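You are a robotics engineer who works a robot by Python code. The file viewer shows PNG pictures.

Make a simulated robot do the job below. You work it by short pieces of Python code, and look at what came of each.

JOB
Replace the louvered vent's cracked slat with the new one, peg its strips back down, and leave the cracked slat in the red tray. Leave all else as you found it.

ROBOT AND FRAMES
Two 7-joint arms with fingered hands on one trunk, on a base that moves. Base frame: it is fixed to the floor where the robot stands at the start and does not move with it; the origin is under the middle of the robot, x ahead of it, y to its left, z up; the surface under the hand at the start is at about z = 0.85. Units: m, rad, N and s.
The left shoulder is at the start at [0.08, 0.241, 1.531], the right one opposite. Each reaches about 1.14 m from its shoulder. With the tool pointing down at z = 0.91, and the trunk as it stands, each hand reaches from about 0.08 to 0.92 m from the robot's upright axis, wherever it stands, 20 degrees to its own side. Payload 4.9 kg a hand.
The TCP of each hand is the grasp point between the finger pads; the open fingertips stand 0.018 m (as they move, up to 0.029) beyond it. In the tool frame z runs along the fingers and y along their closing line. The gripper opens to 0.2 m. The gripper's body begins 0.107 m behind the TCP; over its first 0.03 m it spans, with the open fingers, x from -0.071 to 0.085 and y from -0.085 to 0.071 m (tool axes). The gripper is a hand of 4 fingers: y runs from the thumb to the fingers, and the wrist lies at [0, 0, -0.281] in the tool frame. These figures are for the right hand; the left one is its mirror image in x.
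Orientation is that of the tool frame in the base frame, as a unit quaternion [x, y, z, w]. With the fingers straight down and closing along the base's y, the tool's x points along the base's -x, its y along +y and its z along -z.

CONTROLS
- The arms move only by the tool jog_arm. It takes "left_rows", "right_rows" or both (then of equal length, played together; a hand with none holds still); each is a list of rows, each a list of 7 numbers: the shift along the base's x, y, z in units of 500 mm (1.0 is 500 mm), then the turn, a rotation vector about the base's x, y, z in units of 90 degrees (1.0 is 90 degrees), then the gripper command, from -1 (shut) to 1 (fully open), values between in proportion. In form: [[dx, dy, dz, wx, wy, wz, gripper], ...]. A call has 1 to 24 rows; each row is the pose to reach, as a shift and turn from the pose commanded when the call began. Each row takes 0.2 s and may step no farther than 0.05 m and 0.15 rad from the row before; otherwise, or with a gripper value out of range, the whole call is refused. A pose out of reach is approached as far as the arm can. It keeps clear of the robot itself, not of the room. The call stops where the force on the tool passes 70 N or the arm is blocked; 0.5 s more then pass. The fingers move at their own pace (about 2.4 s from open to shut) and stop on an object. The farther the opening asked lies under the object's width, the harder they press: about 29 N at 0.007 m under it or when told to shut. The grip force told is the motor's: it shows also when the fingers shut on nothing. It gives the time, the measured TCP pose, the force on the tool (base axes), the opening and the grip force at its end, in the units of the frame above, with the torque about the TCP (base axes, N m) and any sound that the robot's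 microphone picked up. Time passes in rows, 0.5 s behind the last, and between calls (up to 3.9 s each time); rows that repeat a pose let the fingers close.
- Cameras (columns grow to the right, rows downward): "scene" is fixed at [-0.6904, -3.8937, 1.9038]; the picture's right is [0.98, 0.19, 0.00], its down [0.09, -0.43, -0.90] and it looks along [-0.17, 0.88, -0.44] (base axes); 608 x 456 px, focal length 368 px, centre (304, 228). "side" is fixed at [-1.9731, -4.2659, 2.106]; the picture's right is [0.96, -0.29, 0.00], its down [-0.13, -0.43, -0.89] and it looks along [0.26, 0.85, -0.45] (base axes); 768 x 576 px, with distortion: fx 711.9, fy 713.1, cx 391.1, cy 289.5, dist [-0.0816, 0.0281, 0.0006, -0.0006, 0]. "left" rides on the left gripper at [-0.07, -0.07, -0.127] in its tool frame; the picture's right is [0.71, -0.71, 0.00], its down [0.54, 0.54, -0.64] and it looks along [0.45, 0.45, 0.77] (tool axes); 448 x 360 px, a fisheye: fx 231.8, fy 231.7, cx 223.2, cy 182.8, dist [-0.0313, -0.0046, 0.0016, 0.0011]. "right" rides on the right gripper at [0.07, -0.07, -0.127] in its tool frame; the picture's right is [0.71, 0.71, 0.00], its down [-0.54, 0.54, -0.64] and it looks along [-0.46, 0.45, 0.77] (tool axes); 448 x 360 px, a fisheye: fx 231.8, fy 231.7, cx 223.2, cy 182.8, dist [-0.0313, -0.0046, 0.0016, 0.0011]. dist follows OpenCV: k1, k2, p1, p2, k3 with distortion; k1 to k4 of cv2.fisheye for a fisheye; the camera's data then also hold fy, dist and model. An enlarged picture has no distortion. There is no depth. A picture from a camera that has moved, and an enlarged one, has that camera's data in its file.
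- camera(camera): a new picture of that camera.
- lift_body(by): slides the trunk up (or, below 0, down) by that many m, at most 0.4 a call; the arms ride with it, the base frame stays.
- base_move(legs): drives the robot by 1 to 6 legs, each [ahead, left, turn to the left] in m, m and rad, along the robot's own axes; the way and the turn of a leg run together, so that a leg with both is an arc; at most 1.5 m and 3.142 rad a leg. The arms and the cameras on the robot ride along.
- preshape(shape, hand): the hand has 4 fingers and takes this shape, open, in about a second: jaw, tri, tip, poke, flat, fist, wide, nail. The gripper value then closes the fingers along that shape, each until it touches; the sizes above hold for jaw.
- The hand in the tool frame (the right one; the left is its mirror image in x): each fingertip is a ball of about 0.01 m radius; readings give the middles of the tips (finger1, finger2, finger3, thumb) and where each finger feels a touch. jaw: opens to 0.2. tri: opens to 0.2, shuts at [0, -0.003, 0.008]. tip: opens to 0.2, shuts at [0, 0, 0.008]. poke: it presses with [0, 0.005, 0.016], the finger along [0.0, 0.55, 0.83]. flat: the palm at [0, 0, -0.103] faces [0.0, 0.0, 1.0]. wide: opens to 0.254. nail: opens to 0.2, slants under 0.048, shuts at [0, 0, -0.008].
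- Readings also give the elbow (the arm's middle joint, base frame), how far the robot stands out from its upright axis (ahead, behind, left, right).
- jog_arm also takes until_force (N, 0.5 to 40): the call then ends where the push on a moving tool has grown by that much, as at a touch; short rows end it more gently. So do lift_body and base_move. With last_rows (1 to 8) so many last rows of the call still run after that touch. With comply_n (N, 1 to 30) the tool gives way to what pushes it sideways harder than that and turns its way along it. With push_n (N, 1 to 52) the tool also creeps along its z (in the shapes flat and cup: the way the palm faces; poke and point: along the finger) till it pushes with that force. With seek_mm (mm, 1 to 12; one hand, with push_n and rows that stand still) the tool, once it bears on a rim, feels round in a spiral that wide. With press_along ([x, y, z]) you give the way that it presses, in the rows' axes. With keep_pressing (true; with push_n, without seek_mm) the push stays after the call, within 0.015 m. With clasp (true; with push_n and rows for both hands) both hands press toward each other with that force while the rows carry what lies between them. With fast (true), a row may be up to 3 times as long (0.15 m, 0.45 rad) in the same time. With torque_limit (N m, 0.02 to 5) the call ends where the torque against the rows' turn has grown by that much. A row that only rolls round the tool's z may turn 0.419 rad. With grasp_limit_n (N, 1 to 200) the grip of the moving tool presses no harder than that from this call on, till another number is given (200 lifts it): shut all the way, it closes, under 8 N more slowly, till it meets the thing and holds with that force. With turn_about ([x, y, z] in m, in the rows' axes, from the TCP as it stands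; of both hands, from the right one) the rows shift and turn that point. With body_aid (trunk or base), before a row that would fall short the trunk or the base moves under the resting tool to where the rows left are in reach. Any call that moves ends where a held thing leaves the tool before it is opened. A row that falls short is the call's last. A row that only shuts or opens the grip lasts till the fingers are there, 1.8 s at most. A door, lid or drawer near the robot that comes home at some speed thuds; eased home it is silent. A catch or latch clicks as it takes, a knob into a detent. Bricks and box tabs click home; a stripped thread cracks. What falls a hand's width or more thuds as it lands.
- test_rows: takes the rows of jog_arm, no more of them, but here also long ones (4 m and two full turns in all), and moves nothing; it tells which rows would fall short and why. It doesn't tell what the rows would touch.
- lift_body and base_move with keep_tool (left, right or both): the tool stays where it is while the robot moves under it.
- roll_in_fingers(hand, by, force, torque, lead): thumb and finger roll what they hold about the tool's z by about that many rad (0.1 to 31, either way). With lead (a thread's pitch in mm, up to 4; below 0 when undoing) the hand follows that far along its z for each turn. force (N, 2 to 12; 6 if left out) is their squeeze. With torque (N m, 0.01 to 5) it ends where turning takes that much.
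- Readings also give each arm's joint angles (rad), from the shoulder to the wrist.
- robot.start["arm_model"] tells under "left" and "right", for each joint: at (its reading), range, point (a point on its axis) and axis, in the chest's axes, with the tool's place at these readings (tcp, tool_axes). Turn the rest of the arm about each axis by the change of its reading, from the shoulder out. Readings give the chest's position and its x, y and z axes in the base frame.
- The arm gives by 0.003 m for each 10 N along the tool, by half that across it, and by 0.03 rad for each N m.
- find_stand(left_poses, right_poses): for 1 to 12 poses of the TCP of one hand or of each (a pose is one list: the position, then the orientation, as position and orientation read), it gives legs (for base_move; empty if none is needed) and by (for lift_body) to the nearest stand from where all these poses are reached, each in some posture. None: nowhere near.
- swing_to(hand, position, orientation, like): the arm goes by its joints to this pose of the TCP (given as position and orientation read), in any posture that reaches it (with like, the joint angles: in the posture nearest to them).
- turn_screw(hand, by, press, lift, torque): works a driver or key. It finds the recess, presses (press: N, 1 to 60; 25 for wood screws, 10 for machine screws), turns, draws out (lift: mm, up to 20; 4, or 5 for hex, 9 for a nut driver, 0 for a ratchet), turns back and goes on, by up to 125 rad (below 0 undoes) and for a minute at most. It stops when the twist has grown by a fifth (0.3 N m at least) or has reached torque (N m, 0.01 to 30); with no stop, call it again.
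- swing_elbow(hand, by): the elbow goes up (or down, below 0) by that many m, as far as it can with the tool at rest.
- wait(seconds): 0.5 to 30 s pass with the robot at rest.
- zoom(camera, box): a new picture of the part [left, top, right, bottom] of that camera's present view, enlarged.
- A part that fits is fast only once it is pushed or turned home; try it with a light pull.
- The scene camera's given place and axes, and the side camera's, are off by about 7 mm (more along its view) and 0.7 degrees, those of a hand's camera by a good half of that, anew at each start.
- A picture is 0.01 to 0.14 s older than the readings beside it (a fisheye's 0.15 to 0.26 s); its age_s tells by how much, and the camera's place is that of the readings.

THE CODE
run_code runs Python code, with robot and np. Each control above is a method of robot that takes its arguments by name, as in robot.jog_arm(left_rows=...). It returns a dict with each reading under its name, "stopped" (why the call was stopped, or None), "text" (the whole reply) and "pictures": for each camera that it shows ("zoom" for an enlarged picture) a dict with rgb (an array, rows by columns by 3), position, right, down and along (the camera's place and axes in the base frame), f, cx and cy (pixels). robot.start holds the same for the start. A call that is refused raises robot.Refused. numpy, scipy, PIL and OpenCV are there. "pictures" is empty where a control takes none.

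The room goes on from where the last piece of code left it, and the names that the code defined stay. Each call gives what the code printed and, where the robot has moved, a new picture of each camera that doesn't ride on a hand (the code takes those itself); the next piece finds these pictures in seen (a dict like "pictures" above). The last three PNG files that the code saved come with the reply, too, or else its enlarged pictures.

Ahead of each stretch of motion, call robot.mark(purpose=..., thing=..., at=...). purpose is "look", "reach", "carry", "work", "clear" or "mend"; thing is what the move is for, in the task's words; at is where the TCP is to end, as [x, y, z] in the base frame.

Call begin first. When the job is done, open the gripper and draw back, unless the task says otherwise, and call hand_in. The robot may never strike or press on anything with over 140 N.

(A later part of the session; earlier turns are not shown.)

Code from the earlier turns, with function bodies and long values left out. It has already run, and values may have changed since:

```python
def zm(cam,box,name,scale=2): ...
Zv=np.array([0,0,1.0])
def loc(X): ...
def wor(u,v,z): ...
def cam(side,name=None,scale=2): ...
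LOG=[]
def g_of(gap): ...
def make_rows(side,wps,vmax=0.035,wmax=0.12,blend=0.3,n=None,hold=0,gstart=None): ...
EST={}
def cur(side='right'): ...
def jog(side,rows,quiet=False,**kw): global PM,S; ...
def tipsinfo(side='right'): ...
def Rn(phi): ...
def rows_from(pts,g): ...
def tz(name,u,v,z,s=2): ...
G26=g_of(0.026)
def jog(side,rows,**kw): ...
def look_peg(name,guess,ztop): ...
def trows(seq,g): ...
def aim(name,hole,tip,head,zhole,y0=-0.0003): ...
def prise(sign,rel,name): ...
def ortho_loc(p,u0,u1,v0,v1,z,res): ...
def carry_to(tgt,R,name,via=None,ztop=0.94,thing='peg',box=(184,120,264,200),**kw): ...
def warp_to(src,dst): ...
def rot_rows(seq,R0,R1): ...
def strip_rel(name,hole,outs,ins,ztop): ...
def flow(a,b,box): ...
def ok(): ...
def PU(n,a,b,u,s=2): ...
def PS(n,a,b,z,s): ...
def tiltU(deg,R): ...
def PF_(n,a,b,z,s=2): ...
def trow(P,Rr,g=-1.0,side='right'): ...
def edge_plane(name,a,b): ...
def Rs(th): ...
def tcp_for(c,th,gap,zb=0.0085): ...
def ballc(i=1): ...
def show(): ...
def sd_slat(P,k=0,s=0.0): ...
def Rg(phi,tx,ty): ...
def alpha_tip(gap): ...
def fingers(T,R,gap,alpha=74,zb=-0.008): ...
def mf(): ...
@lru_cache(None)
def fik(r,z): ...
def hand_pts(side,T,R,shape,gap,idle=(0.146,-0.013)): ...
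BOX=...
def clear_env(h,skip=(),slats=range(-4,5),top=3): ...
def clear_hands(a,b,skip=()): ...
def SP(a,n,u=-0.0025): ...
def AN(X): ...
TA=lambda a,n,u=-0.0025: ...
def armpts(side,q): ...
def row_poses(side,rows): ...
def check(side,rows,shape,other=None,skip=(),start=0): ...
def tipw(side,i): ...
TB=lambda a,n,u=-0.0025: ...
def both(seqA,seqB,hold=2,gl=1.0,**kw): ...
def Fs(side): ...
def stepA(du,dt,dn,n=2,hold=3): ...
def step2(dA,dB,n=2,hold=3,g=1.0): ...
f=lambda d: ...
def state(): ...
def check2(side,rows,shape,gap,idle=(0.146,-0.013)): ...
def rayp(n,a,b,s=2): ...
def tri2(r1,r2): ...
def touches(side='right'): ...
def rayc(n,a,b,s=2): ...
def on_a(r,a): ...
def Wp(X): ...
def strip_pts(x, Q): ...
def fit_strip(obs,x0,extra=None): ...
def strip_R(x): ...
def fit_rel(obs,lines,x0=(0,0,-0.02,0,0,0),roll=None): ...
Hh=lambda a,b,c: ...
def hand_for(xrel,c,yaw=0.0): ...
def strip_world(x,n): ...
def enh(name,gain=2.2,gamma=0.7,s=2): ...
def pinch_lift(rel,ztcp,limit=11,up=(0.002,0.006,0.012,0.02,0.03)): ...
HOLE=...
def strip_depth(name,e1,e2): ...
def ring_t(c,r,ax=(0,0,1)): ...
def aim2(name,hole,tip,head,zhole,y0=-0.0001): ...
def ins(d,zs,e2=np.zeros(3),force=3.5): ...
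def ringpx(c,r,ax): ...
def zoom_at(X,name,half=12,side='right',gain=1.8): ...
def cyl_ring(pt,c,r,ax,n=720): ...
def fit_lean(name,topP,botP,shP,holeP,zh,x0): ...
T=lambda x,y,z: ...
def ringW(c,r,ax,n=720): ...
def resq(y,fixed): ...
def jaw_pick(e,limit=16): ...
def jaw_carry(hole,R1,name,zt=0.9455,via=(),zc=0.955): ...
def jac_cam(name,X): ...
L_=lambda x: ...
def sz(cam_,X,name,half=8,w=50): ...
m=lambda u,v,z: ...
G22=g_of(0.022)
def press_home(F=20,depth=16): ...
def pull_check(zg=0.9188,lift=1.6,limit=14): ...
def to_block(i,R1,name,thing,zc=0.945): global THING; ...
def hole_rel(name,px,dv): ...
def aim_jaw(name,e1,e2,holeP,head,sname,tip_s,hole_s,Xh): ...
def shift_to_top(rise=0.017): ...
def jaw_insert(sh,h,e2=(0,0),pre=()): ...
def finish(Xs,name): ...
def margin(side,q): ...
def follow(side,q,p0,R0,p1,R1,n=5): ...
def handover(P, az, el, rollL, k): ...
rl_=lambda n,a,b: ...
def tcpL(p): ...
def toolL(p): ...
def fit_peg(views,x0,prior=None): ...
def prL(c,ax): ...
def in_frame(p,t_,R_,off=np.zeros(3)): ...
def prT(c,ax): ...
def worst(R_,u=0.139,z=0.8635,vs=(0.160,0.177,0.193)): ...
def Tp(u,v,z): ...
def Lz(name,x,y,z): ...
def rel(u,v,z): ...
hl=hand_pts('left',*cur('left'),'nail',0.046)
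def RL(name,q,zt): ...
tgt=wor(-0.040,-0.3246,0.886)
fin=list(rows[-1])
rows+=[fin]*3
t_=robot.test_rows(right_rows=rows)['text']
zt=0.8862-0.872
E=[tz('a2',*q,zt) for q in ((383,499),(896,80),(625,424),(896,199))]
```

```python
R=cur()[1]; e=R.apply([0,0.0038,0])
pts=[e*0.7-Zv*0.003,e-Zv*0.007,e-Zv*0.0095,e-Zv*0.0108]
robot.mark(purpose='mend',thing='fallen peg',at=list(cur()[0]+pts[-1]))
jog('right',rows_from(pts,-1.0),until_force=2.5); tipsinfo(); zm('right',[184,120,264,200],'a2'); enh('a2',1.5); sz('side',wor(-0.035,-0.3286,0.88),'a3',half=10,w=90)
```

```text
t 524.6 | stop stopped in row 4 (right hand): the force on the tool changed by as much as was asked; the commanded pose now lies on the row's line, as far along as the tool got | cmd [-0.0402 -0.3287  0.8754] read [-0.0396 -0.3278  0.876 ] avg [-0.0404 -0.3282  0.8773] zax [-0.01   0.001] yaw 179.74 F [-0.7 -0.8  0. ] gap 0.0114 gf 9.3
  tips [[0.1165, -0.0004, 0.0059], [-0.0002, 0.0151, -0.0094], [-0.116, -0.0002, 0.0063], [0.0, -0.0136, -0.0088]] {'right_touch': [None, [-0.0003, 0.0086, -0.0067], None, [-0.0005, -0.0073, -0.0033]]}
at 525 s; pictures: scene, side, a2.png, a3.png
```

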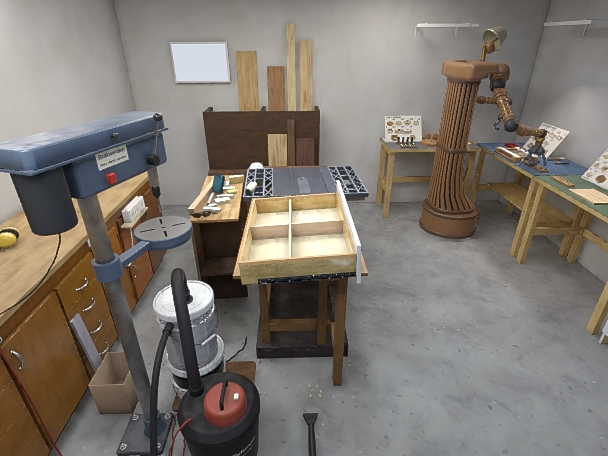

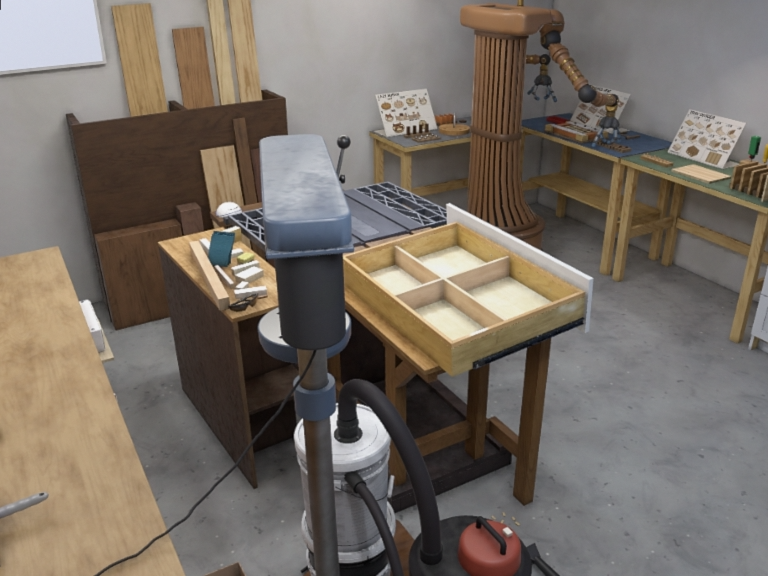

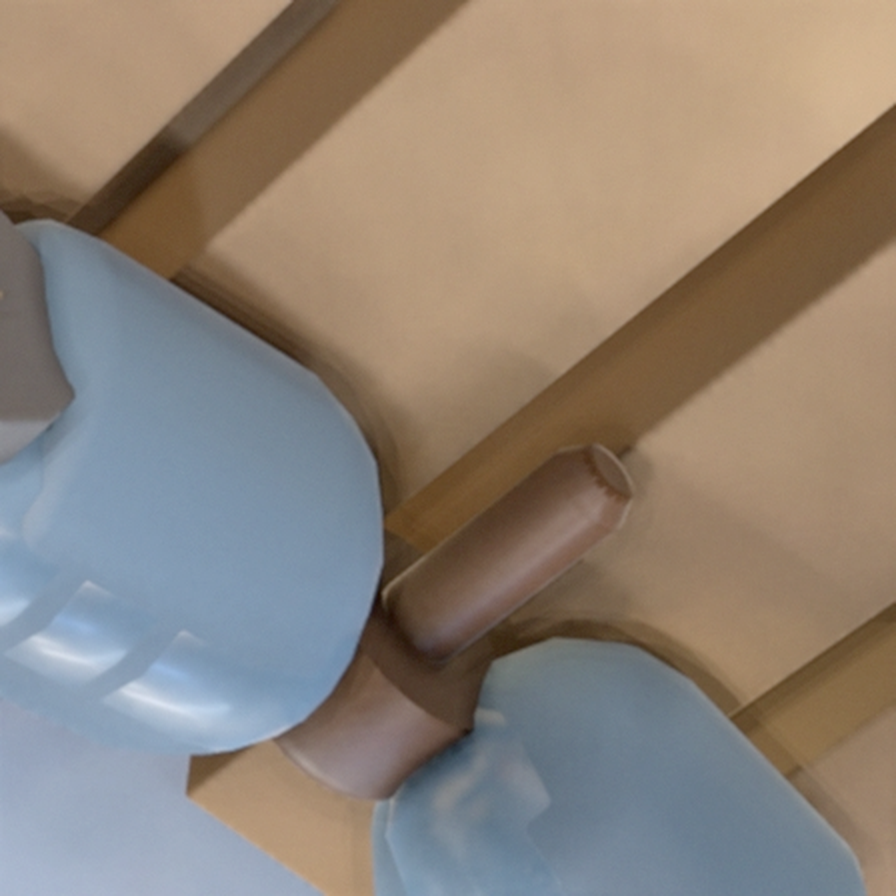

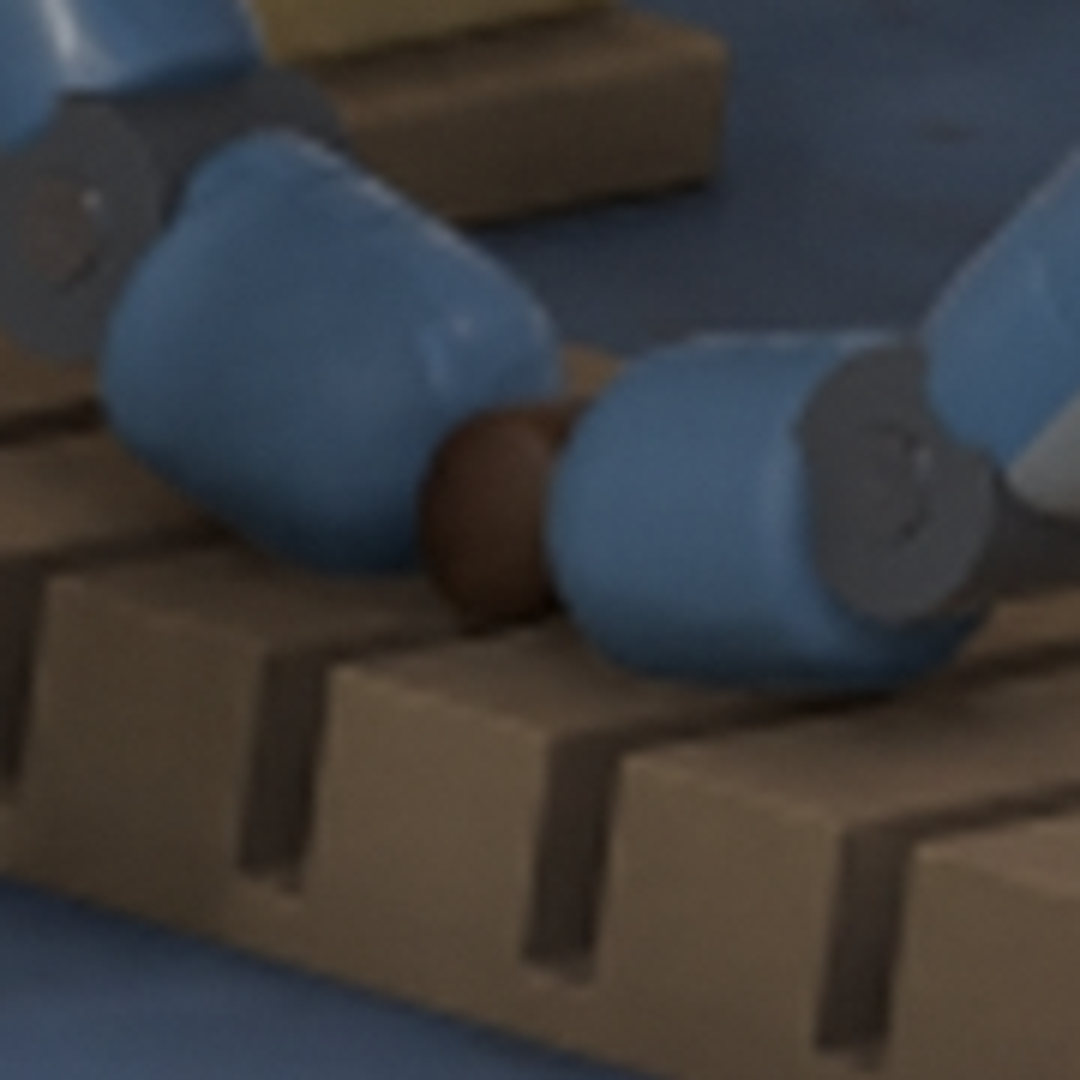

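```python
zt=0.8765-0.872
E=np.array([tz('a2',*q,zt) for q in ((385,521),(896,104),(628,448),(896,238))])*1e3; print(E.round(2))
if abs(E[:,1].mean()-0.3)<1.8:
    jog('right',rows_from([np.zeros(3)]*2,G22)); tipsinfo(); zm('right',[184,120,264,200],'a2'); enh('a2',1.5); sz('side',wor(-0.035,-0.3286,0.88),'a3',half=10,w=90)
```

```text
[[ 3.87 -2.66  4.5 ]
 [45.35 -2.56  4.5 ]
 [18.76  4.18  4.5 ]
 [40.01  4.26  4.5 ]]
t 526.3 | stop None | cmd [-0.0404 -0.3282  0.8773] read [-0.0407 -0.3292  0.876 ] avg [-0.0408 -0.3286  0.8763] zax [-0.01   0.001] yaw 179.74 F [ 0.1 -0.7 -0.8] gap 0.0215 gf 0.1
  tips [[0.1409, -0.0002, -0.0081], [-0.0001, 0.0212, -0.0083], [-0.143, -0.0003, -0.0101], [-0.0005, -0.02, -0.0083]] {'left_mean force': [0.14, 0.01, -0.06], 'right_mean force': [0.13, -0.39, 0.37]}
at 526 s; pictures: scene, side, a2.png, a3.png
```

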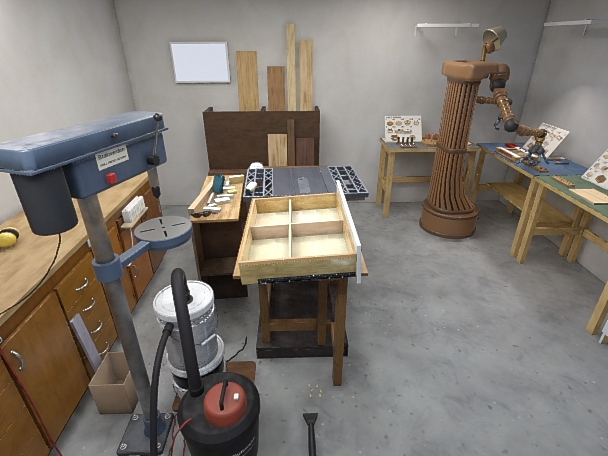

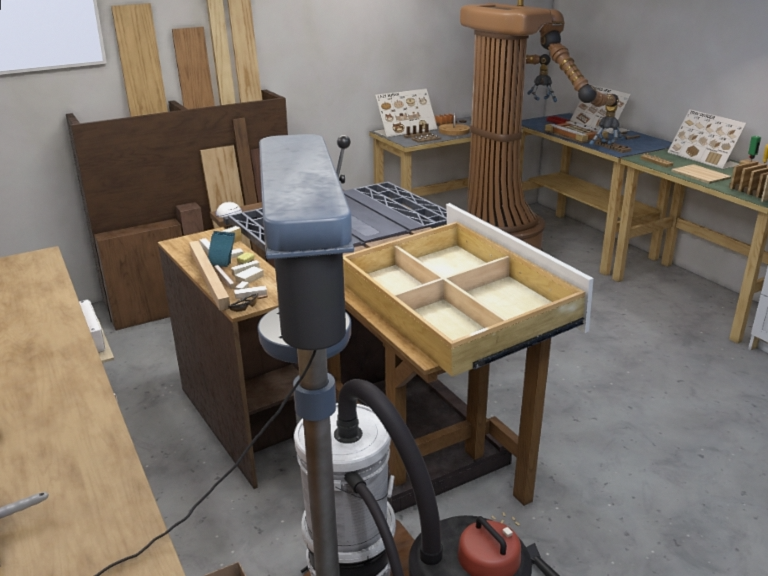

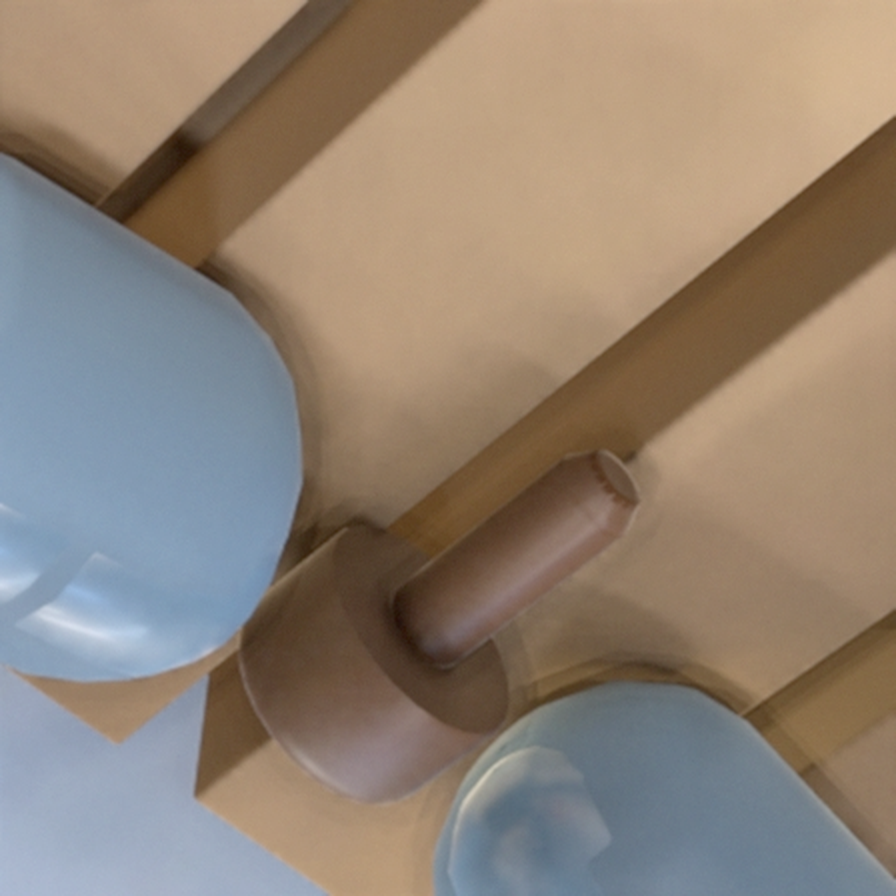

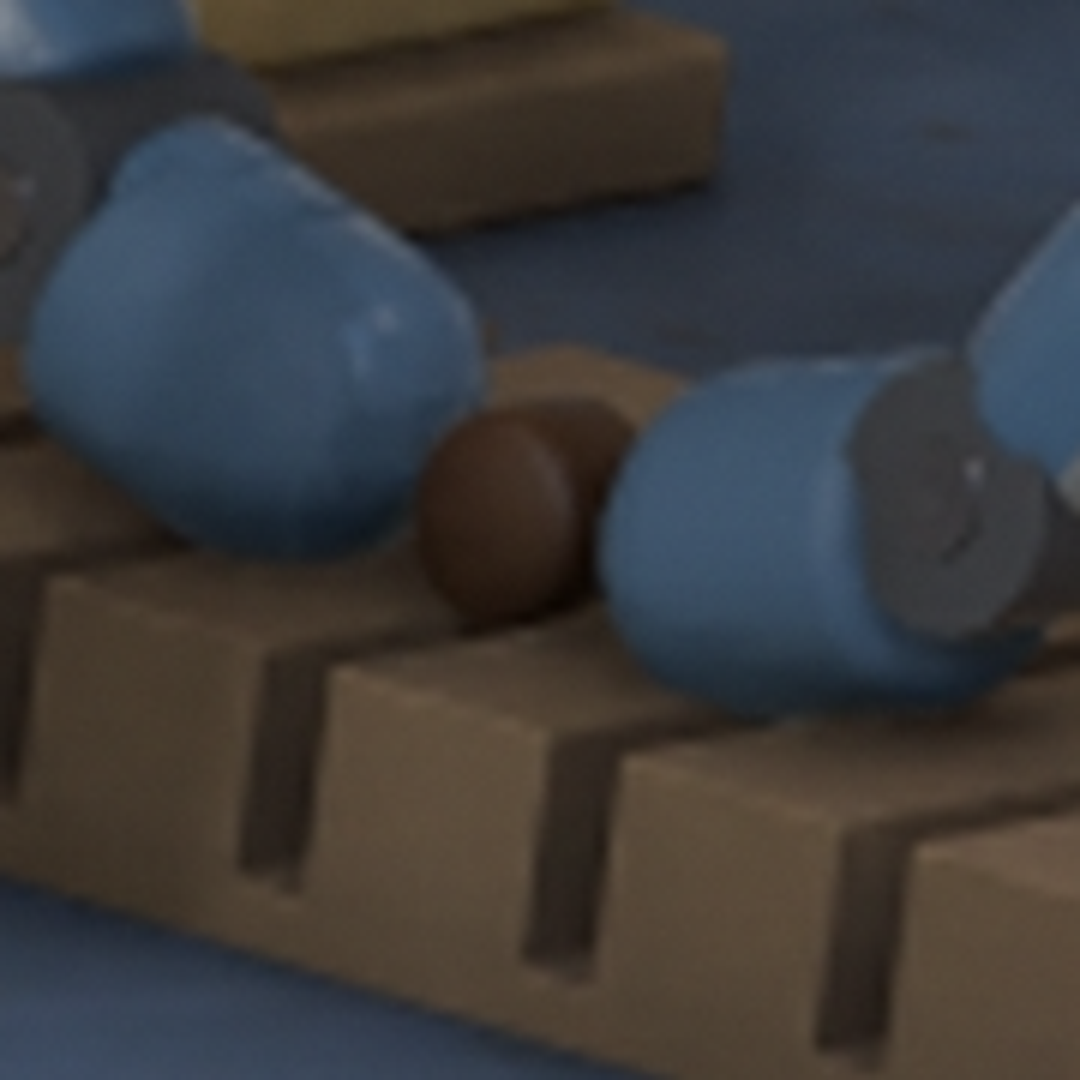

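```python
zt=-0.0028
P=np.array([tz('a2',*q,zt) for q in ((398,600),(445,666),(563,460),(622,533),(618,478))])*1e3; print(P.round(2))
x0=P[:2,0].mean(); y0=P[:4,1].mean()+0.2; print(x0,y0)
R=cur()[1]; T=lambda x,y,z:R.apply([x*1e-3,y*1e-3,0])+Zv*z*1e-3
EST['right']=(PM.copy(),R)
rows=rows_from([T(4,y0*0.5,4),T(13,y0,9)],G22)+rows_from([T(x0+16,y0,10),T(x0+17.7,y0,9.5),T(x0+17.7,y0,9),T(x0+17.7,y0,9)],g_of(0.001))
robot.mark(purpose='mend',thing='fallen peg',at=list(cur()[0]+T(x0+17.7,y0,0.3)))
jog('right',rows); tipsinfo(); zm('right',[184,120,264,200],'a2'); enh('a2',1.5); sz('side',wor(-0.03,-0.3286,0.88),'a3',half=10,w=90)
```

```text
[[ 3.96 -1.45 -2.8 ]
 [ 2.3   4.39 -2.8 ]
 [18.45 -1.9  -2.8 ]
 [17.34  4.58 -2.8 ]
 [19.9   1.38 -2.8 ]]
3.1302102859473644 1.6048354203867323
t 528.0 | stop None | cmd [-0.02   -0.3302  0.8851] read [-0.0181 -0.3298  0.8856] avg [-0.019  -0.3302  0.8857] zax [-0.01   0.001] yaw 179.74 F [-0.2  0.5  0.8] gap 0.0002 gf 9.7
  tips [[0.1371, -0.0001, -0.0046], [-0.0002, 0.007, -0.0077], [-0.1368, 0.0, -0.0044], [-0.0006, -0.0082, -0.0079]] {}
at 528 s; pictures: scene, side, a2.png, a3.png
```

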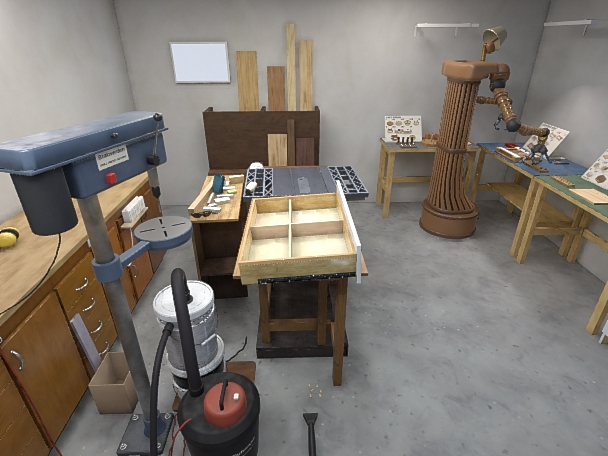

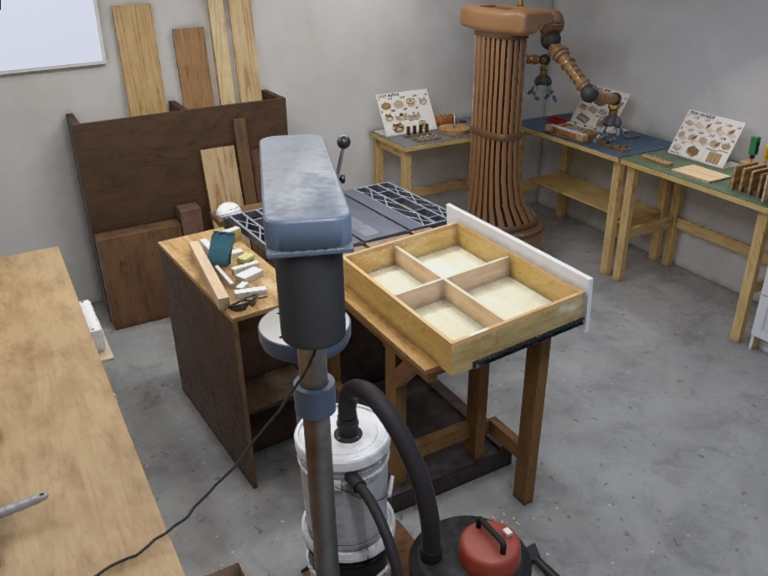

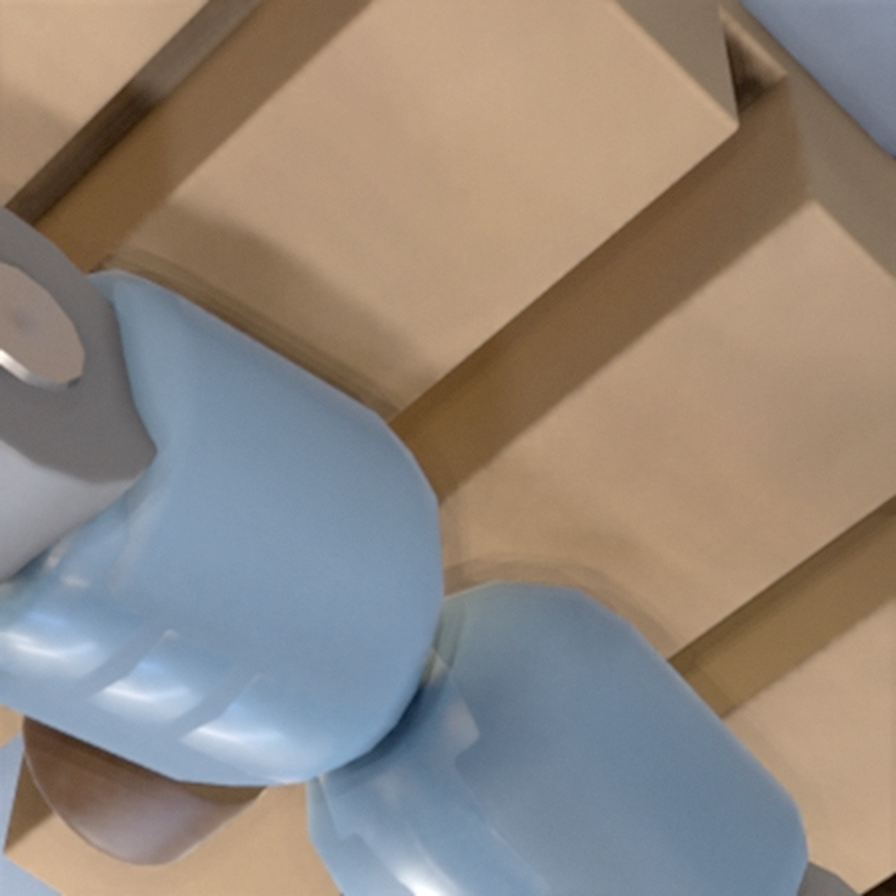

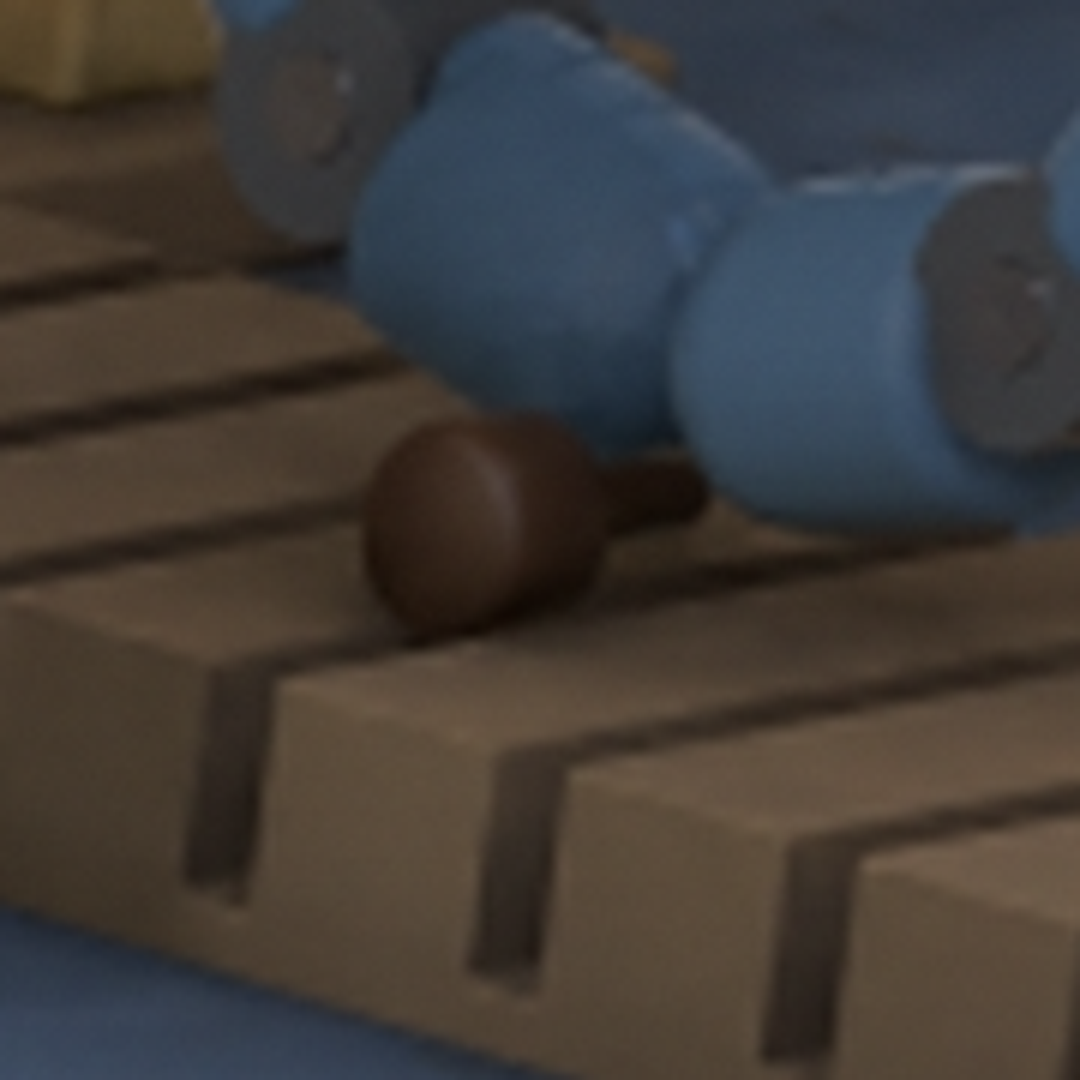

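```python
pts=[T(0,0,-3),T(0,0,-6),T(0.3,0,-8),T(1,0,-9.3),T(4,0,-9.3),T(9,0,-7),T(12,0,-3)]
jog('right',rows_from(pts,g_of(0.001)),until_force=3.5); tipsinfo(); zm('right',[164,120,264,220],'a2'); enh('a2',1.5); sz('side',wor(-0.03,-0.3286,0.88),'a3',half=10,w=90)
```

```text
t 529.8 | stop None | cmd [-0.0074 -0.3303  0.8823] read [-0.0072 -0.3308  0.8814] avg [-0.0079 -0.3309  0.8825] zax [-0.012  0.001] yaw 179.74 F [-1.1  0.5  0.1] gap 0.0002 gf 8.7
  tips [[0.129, 0.0001, -0.0008], [-0.0002, 0.007, -0.0077], [-0.1279, -0.0001, 0.0004], [-0.0006, -0.0082, -0.0079]] {}
at 530 s; pictures: scene, side, a2.png, a3.png
```

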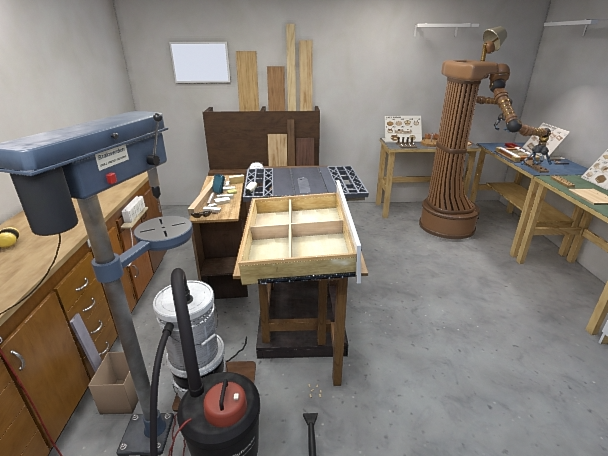

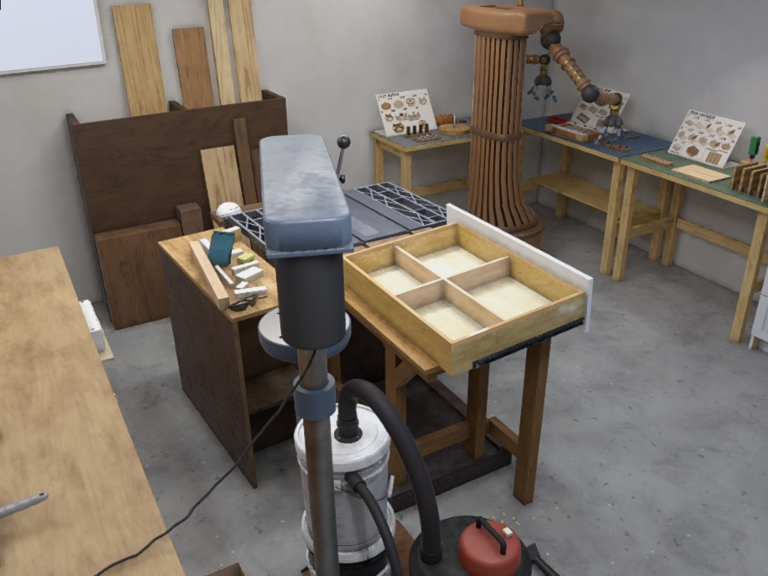

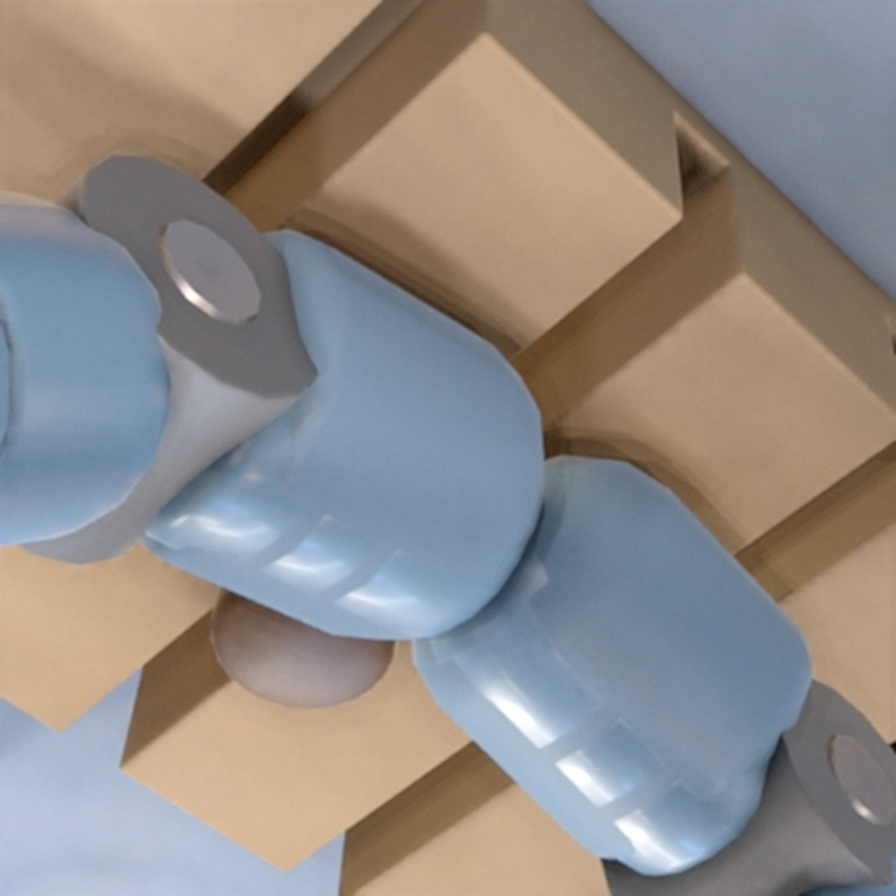

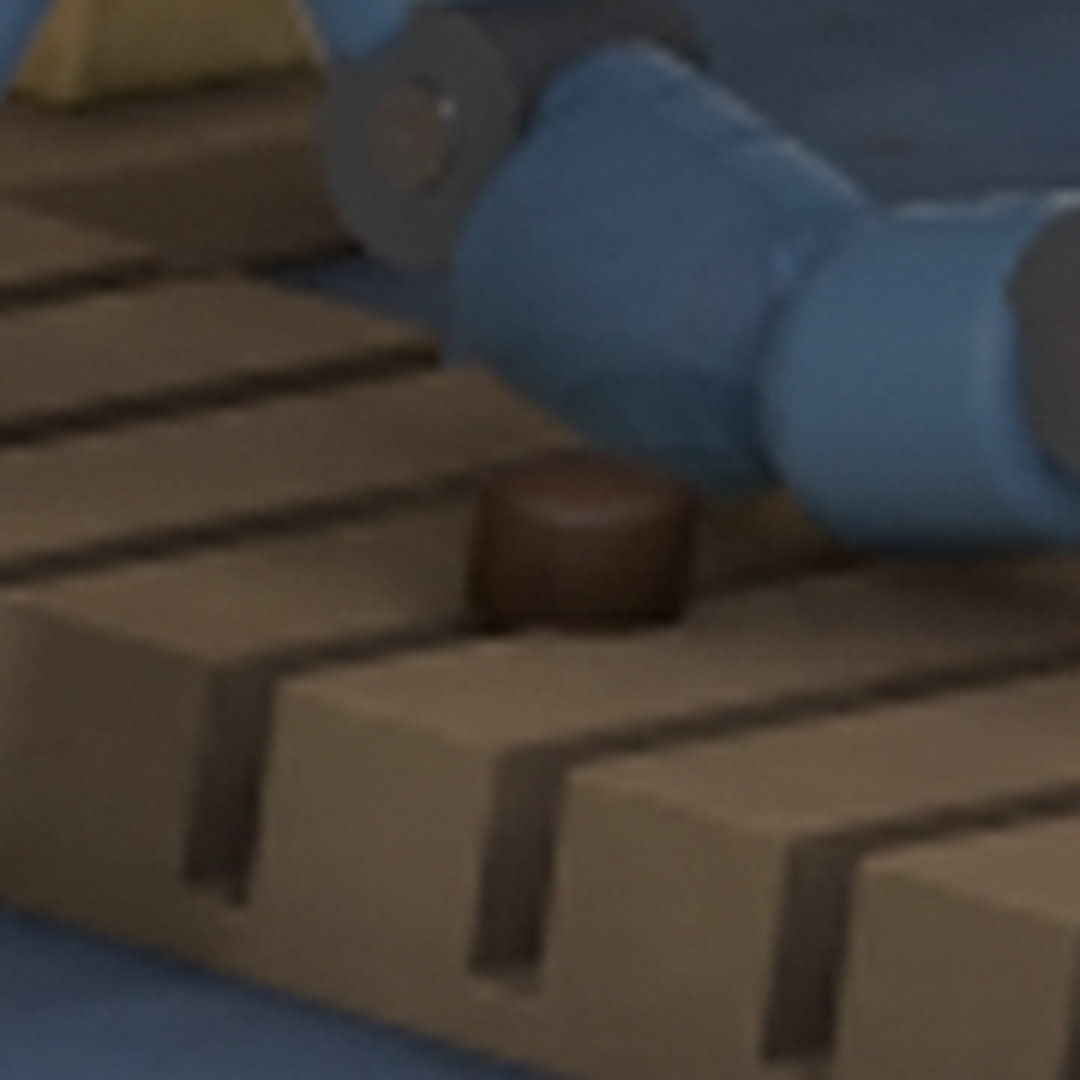

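```python
BOX['rk0']=([-0.038,-0.4486,0.872],[-0.022,-0.4326,0.8814]); BOX['rk1']=([-0.015,-0.4776,0.872],[0.001,-0.4616,0.8814])
for k,phis in (('nM',(40,42,44,46,48)),('nL',(20,26,32,38,44)),('nR',(-38,-32,-26,38,41,44,47))):
    for phi in phis:
        print(k,phi,[[(float(a),b,c) for a,b,c in clear_env(hand_pts('right',wor(*HOLE[k],0.9065),Rn(phi),'nail',0.011,idle=idl),slats=range(-5,4),skip=('th2','f22'),top=2)] for idl in ((0.116,0.007),(0.13,-0.001))])
print([(float(a),b,c) for a,b,c in clear_env(hand_pts('right',wor(-0.030,-0.330,0.878),Rn(44),'nail',0.024),top=4)])
# earlier nail grips on a standing head
for i,l in enumerate(LOG):
    if l.get('right_shape')=='nail' and l['right_finger_force']>5 and l['t']<130 and LOG[i-1]['right_finger_force']<1: print(l['t'],loc(np.array(l['right_position'])),l['right_finger_gap'],l['right_finger_force'],l.get('right_touch'))
```

```text
nM 40 [[(-1.0, 'x+2', 'slat3'), (7.9, 'x+2', 'slat2')], [(3.9, 'x+2', 'slat3'), (12.7, 'f21', 'nstrip')]]
nM 42 [[(0.7, 'x+2', 'slat3'), (5.9, 'x+2', 'slat2')], [(3.5, 'x+2', 'slat3'), (12.3, 'f21', 'nstrip')]]
nM 44 [[(2.5, 'x+2', 'slat3'), (3.8, 'x+2', 'slat2')], [(3.8, 'x+2', 'slat3'), (11.9, 'f21', 'nstrip')]]
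nM 46 [[(1.6, 'x+2', 'slat2'), (4.7, 'x+2', 'slat3')], [(4.8, 'x+2', 'slat3'), (11.6, 'f21', 'nstrip')]]
nM 48 [[(-0.7, 'x+2', 'slat2'), (7.1, 'x+2', 'slat3')], [(6.4, 'x+2', 'slat3'), (11.2, 'f21', 'nstrip')]]
nL 20 [[(11.7, 'x-2', 'nstrip'), (12.2, 'x-2', 'nstile')], [(13.4, 'th1', 'cbNL'), (16.5, 'f21', 'nstrip')]]
nL 26 [[(12.0, 'th1', 'cbNL'), (15.5, 'th1', 'nstrip')], [(12.0, 'th1', 'cbNL'), (15.5, 'th1', 'nstrip')]]
nL 32 [[(11.2, 'th1', 'cbNL'), (14.4, 'f21', 'nstrip')], [(11.2, 'th1', 'cbNL'), (14.4, 'f21', 'nstrip')]]
nL 38 [[(10.8, 'th1', 'cbNL'), (13.1, 'f21', 'nstrip')], [(10.8, 'th1', 'cbNL'), (13.1, 'f21', 'nstrip')]]
nL 44 [[(8.6, 'x+2', 'lrail'), (10.8, 'th1', 'cbNL')], [(10.8, 'th1', 'cbNL'), (11.9, 'f21', 'nstrip')]]
nR -38 [[(10.9, 'th1', 'cbNR'), (13.1, 'f21', 'nstrip')], [(10.9, 'th1', 'cbNR'), (13.1, 'f21', 'nstrip')]]
nR -32 [[(11.3, 'th1', 'cbNR'), (14.4, 'f21', 'nstrip')], [(11.3, 'th1', 'cbNR'), (14.4, 'f21', 'nstrip')]]
nR -26 [[(12.2, 'th1', 'cbNR'), (15.5, 'f21', 'nstrip')], [(12.2, 'th1', 'cbNR'), (15.5, 'f21', 'nstrip')]]
nR 38 [[(-4.5, 'x+2', 'slat-1'), (13.1, 'f21', 'nstrip')], [(7.6, 'x+2', 'slat-1'), (9.9, 'x+2', 'slat0')]]
nR 41 [[(-3.5, 'x+2', 'slat-1'), (10.9, 'x+2', 'slat-2')], [(5.2, 'x+2', 'slat-1'), (12.5, 'f21', 'nstrip')]]
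nR 44 [[(-0.9, 'x+2', 'slat-1'), (7.7, 'x+2', 'slat-2')], [(3.7, 'x+2', 'slat-1'), (11.9, 'f21', 'nstrip')]]
nR 47 [[(1.9, 'x+2', 'slat-1'), (4.4, 'x+2', 'slat-2')], [(3.7, 'x+2', 'slat-1'), (11.4, 'f21', 'nstrip')]]
[(4.0, 'f22', 'rack'), (26.0, 'f22', 'table'), (31.0, 'x+2', 'cbFR'), (35.1, 'x+2', 'plate')]
23.3 [ 0.0789 -0.0961  0.9017] 0.0119 5.8 [[0.138, -0.0003, 0.0022], [-0.0005, 0.0094, -0.0073], None, [-0.0013, -0.0068, -0.0071]]
43.5 [ 0.0797 -0.0976  0.9007] 0.0122 18.1 [None, [0.0, 0.0073, -0.0084], None, [0.0015, -0.0085, -0.0084]]
62.6 [0.0795 0.0063 0.9011] 0.0121 17.9 [[0.139, -0.0002, 0.0011], [-0.0026, 0.0095, -0.0037], [-0.1388, -0.0005, 0.0011], [-0.0021, -0.0061, -0.0054]]
71.9 [0.0813 0.0026 0.9013] 0.0129 14.0 [[0.1392, 0.0005, 0.0012], [-0.0008, 0.0086, -0.0094], [-0.139, 0.0002, 0.0015], [-0.0015, -0.0087, -0.0087]]
84.7 [0.0814 0.1031 0.9017] 0.0121 18.0 [None, [0.0001, 0.0086, -0.0069], [-0.1363, 0.0004, 0.0031], [0.0005, -0.0087, -0.0083]]
90.7 [0.0822 0.1006 0.901 ] 0.0124 15.9 [None, [0.0, 0.0078, -0.0092], [-0.1317, 0.0001, 0.005], [0.0003, -0.0077, -0.0088]]
96.3 [0.0819 0.0991 0.9037] 0.0137 11.2 [None, [-0.0013, 0.0079, -0.0092], [-0.1323, -0.0001, 0.0051], [0.0, -0.0082, -0.0094]]
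110.6 [-0.0848  0.0052  0.9018] 0.012 28.1 [[0.1399, -0.0003, 0.0014], [-0.0011, 0.0072, -0.0048], [-0.1386, 0.0002, 0.0016], [-0.0005, -0.0079, -0.006]]
116.2 [-0.0845  0.0006  0.9063] 0.0119 12.4 [[0.1317, 0.0, 0.0059], [0.0005, 0.0078, -0.0098], [-0.1309, -0.0007, 0.0066], [0.0007, -0.0086, -0.0078]]
129.8 [-0.0845  0.1022  0.9027] 0.0109 28.1 [None, [0.0007, 0.008, -0.0003], [-0.135, -0.0003, 0.002], [0.0007, -0.0082, -0.0001]]
at 530 s; pictures: none, as the robot has not moved
```

```python
THING='near middle peg'
p,R=cur(); R1=Rn(44.5); tgt=wor(-0.030,-0.3295,0.893)
rows=make_rows('right',[(p+m(0,0,12),Rn(85),G26),(tgt+m(4,0,8),Rn(52)),(tgt+Zv*0.003,R1)],vmax=0.02,wmax=0.125); fin=list(rows[-1]); fin[2]-=0.003/0.5; rows+=[fin]*3
robot.mark(purpose='reach',thing=THING,at=list(tgt))
jog('right',rows); tipsinfo()
rel=look_peg('a2',wor(-0.030,-0.3295,0.8812),0.8812); sz('side',wor(-0.03,-0.3286,0.885),'a3',half=10,w=90)
```

```text
t 532.0 | stop None | cmd [-0.03   -0.3295  0.893 ] read [-0.0288 -0.3273  0.893 ] avg [-0.0298 -0.3291  0.8928] zax [0.004 0.007] yaw -134.43 F [-0.6  0.6  0. ] gap 0.0264 gf 0.1
  tips [[0.1468, 0.0003, -0.0128], [0.0012, 0.0216, -0.0077], [-0.1435, 0.0002, -0.0112], [-0.0007, -0.0225, -0.0073]] {'left_mean force': [-0.2, 0.14, 0.09], 'right_mean force': [0.0, 0.04, -0.25]}
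peg [-0.0324 -0.3319  0.881 ] r 0.00768 rel [-0.0016 -0.001  -0.0116] free depth [-0.0016 -0.0013 -0.0121]
at 532 s; pictures: scene, side, a2.png, a3.png
```

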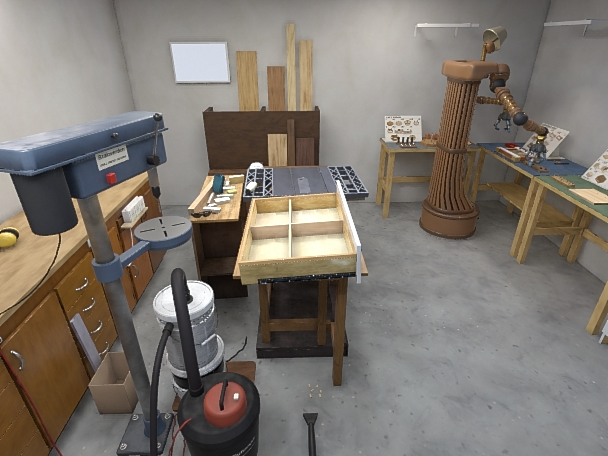

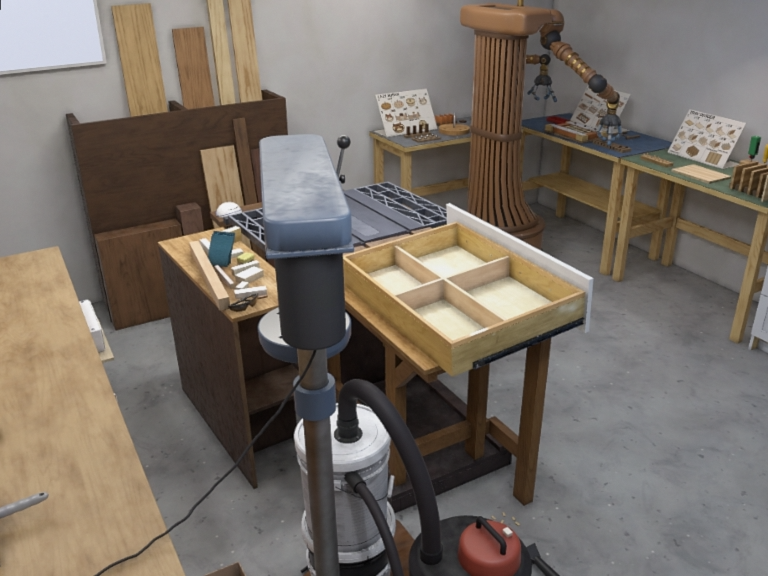

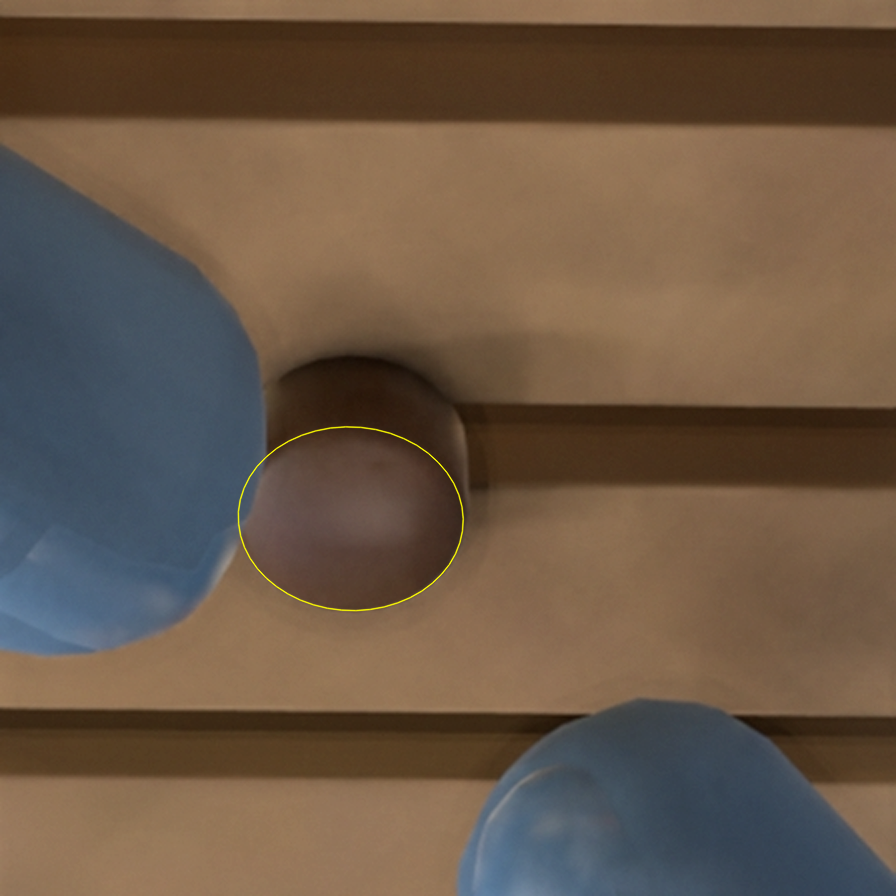

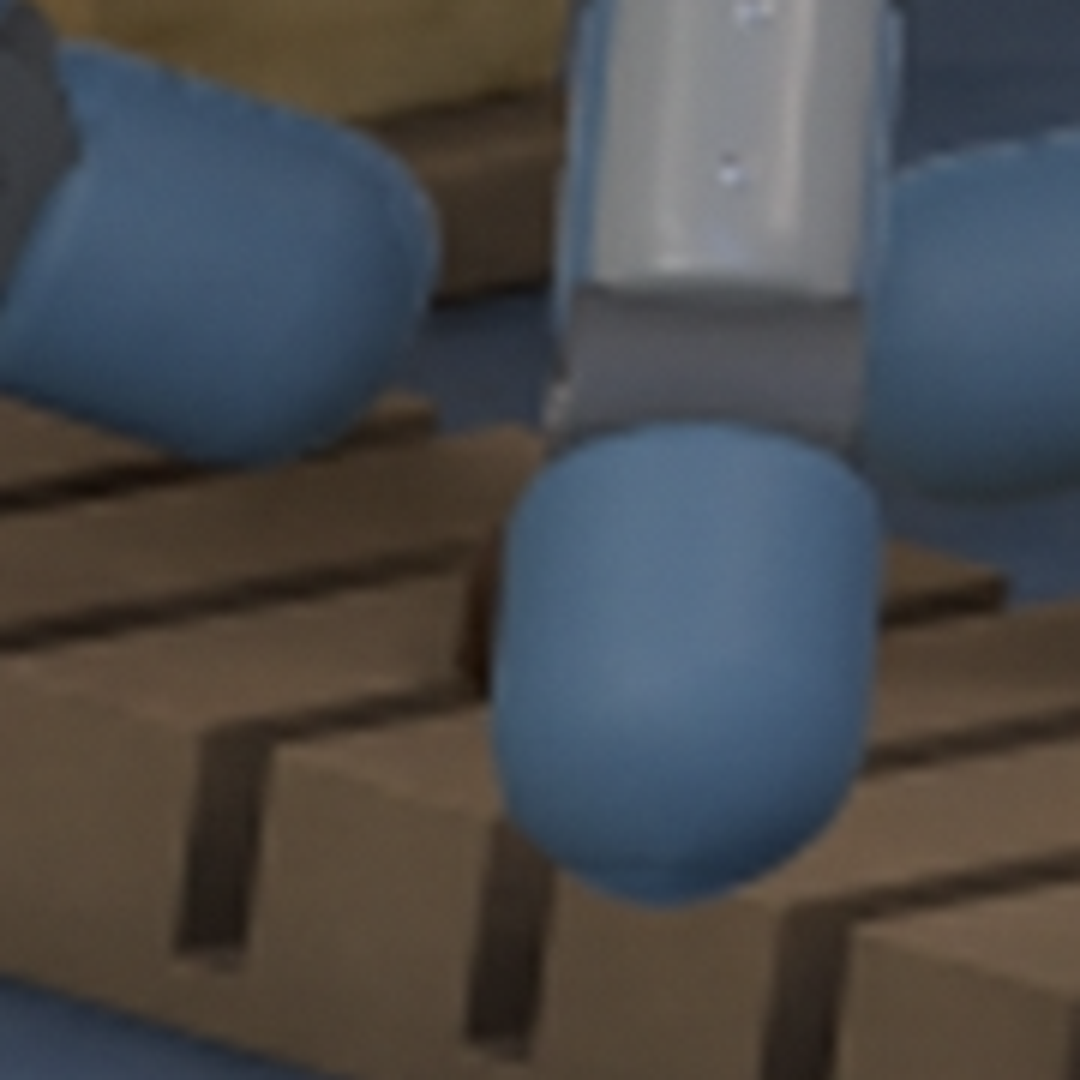

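```python
DEST=wor(*HOLE['nM'],0.93)
okk=pinch_lift(rel+m(0.2,0,0),0.8785,limit=11,up=(0.002,0.007,0.014,0.024,0.036))
print(okk); zm('right',[184,120,264,200],'a2'); enh('a2',1.5); sz('scene',cur()[0]-Zv*0.008,'a1',half=8,w=70); sz('side',cur()[0]-Zv*0.008,'a3',half=10,w=90)
```

```text
t 533.2 | stop None | cmd [-0.0313 -0.3303  0.8785] read [-0.0302 -0.3296  0.8783] avg [-0.0315 -0.3302  0.8785] zax [0.004 0.007] yaw -134.59 F [ 0.2 -0.6 -0.9] gap 0.0264 gf 0.1
t 534.7 | stop None | cmd [-0.0314 -0.3302  0.8785] read [-0.0316 -0.3304  0.8784] avg [-0.0325 -0.3304  0.8792] zax [0.004 0.007] yaw -134.59 F [-1.   0.   1.2] gap 0.0097 gf 8.7
  tips [[0.1348, -0.0003, -0.0038], [-0.0002, 0.0135, -0.0079], [-0.1376, 0.0002, -0.006], [-0.0001, -0.0141, -0.0076]] {'left_mean force': [-0.07, -0.09, 0.13], 'right_mean force': [-0.04, 0.08, 0.77], 'right_touch': [None, [0.001, 0.0082, -0.0009], None, [0.0006, -0.0086, -0.0004]]}
t 536.2 | stop None | cmd [-0.0314 -0.3302  0.9145] read [-0.0317 -0.3301  0.9142] avg [-0.0314 -0.3304  0.9141] zax [0.007 0.006] yaw -134.59 F [ 0.6  0.2 -0.2] gap 0.0094 gf 11.3
  tips [[0.1161, -0.0002, 0.0067], [-0.0002, 0.0135, -0.0079], [-0.1172, -0.001, 0.0054], [-0.0001, -0.0141, -0.0076]] {'right_touch': [None, [0.0016, 0.0081, 0.0001], None, [0.0019, -0.0074, 0.0009]]}
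True
at 536 s; pictures: scene, side, a2.png, a1.png, a3.png
```

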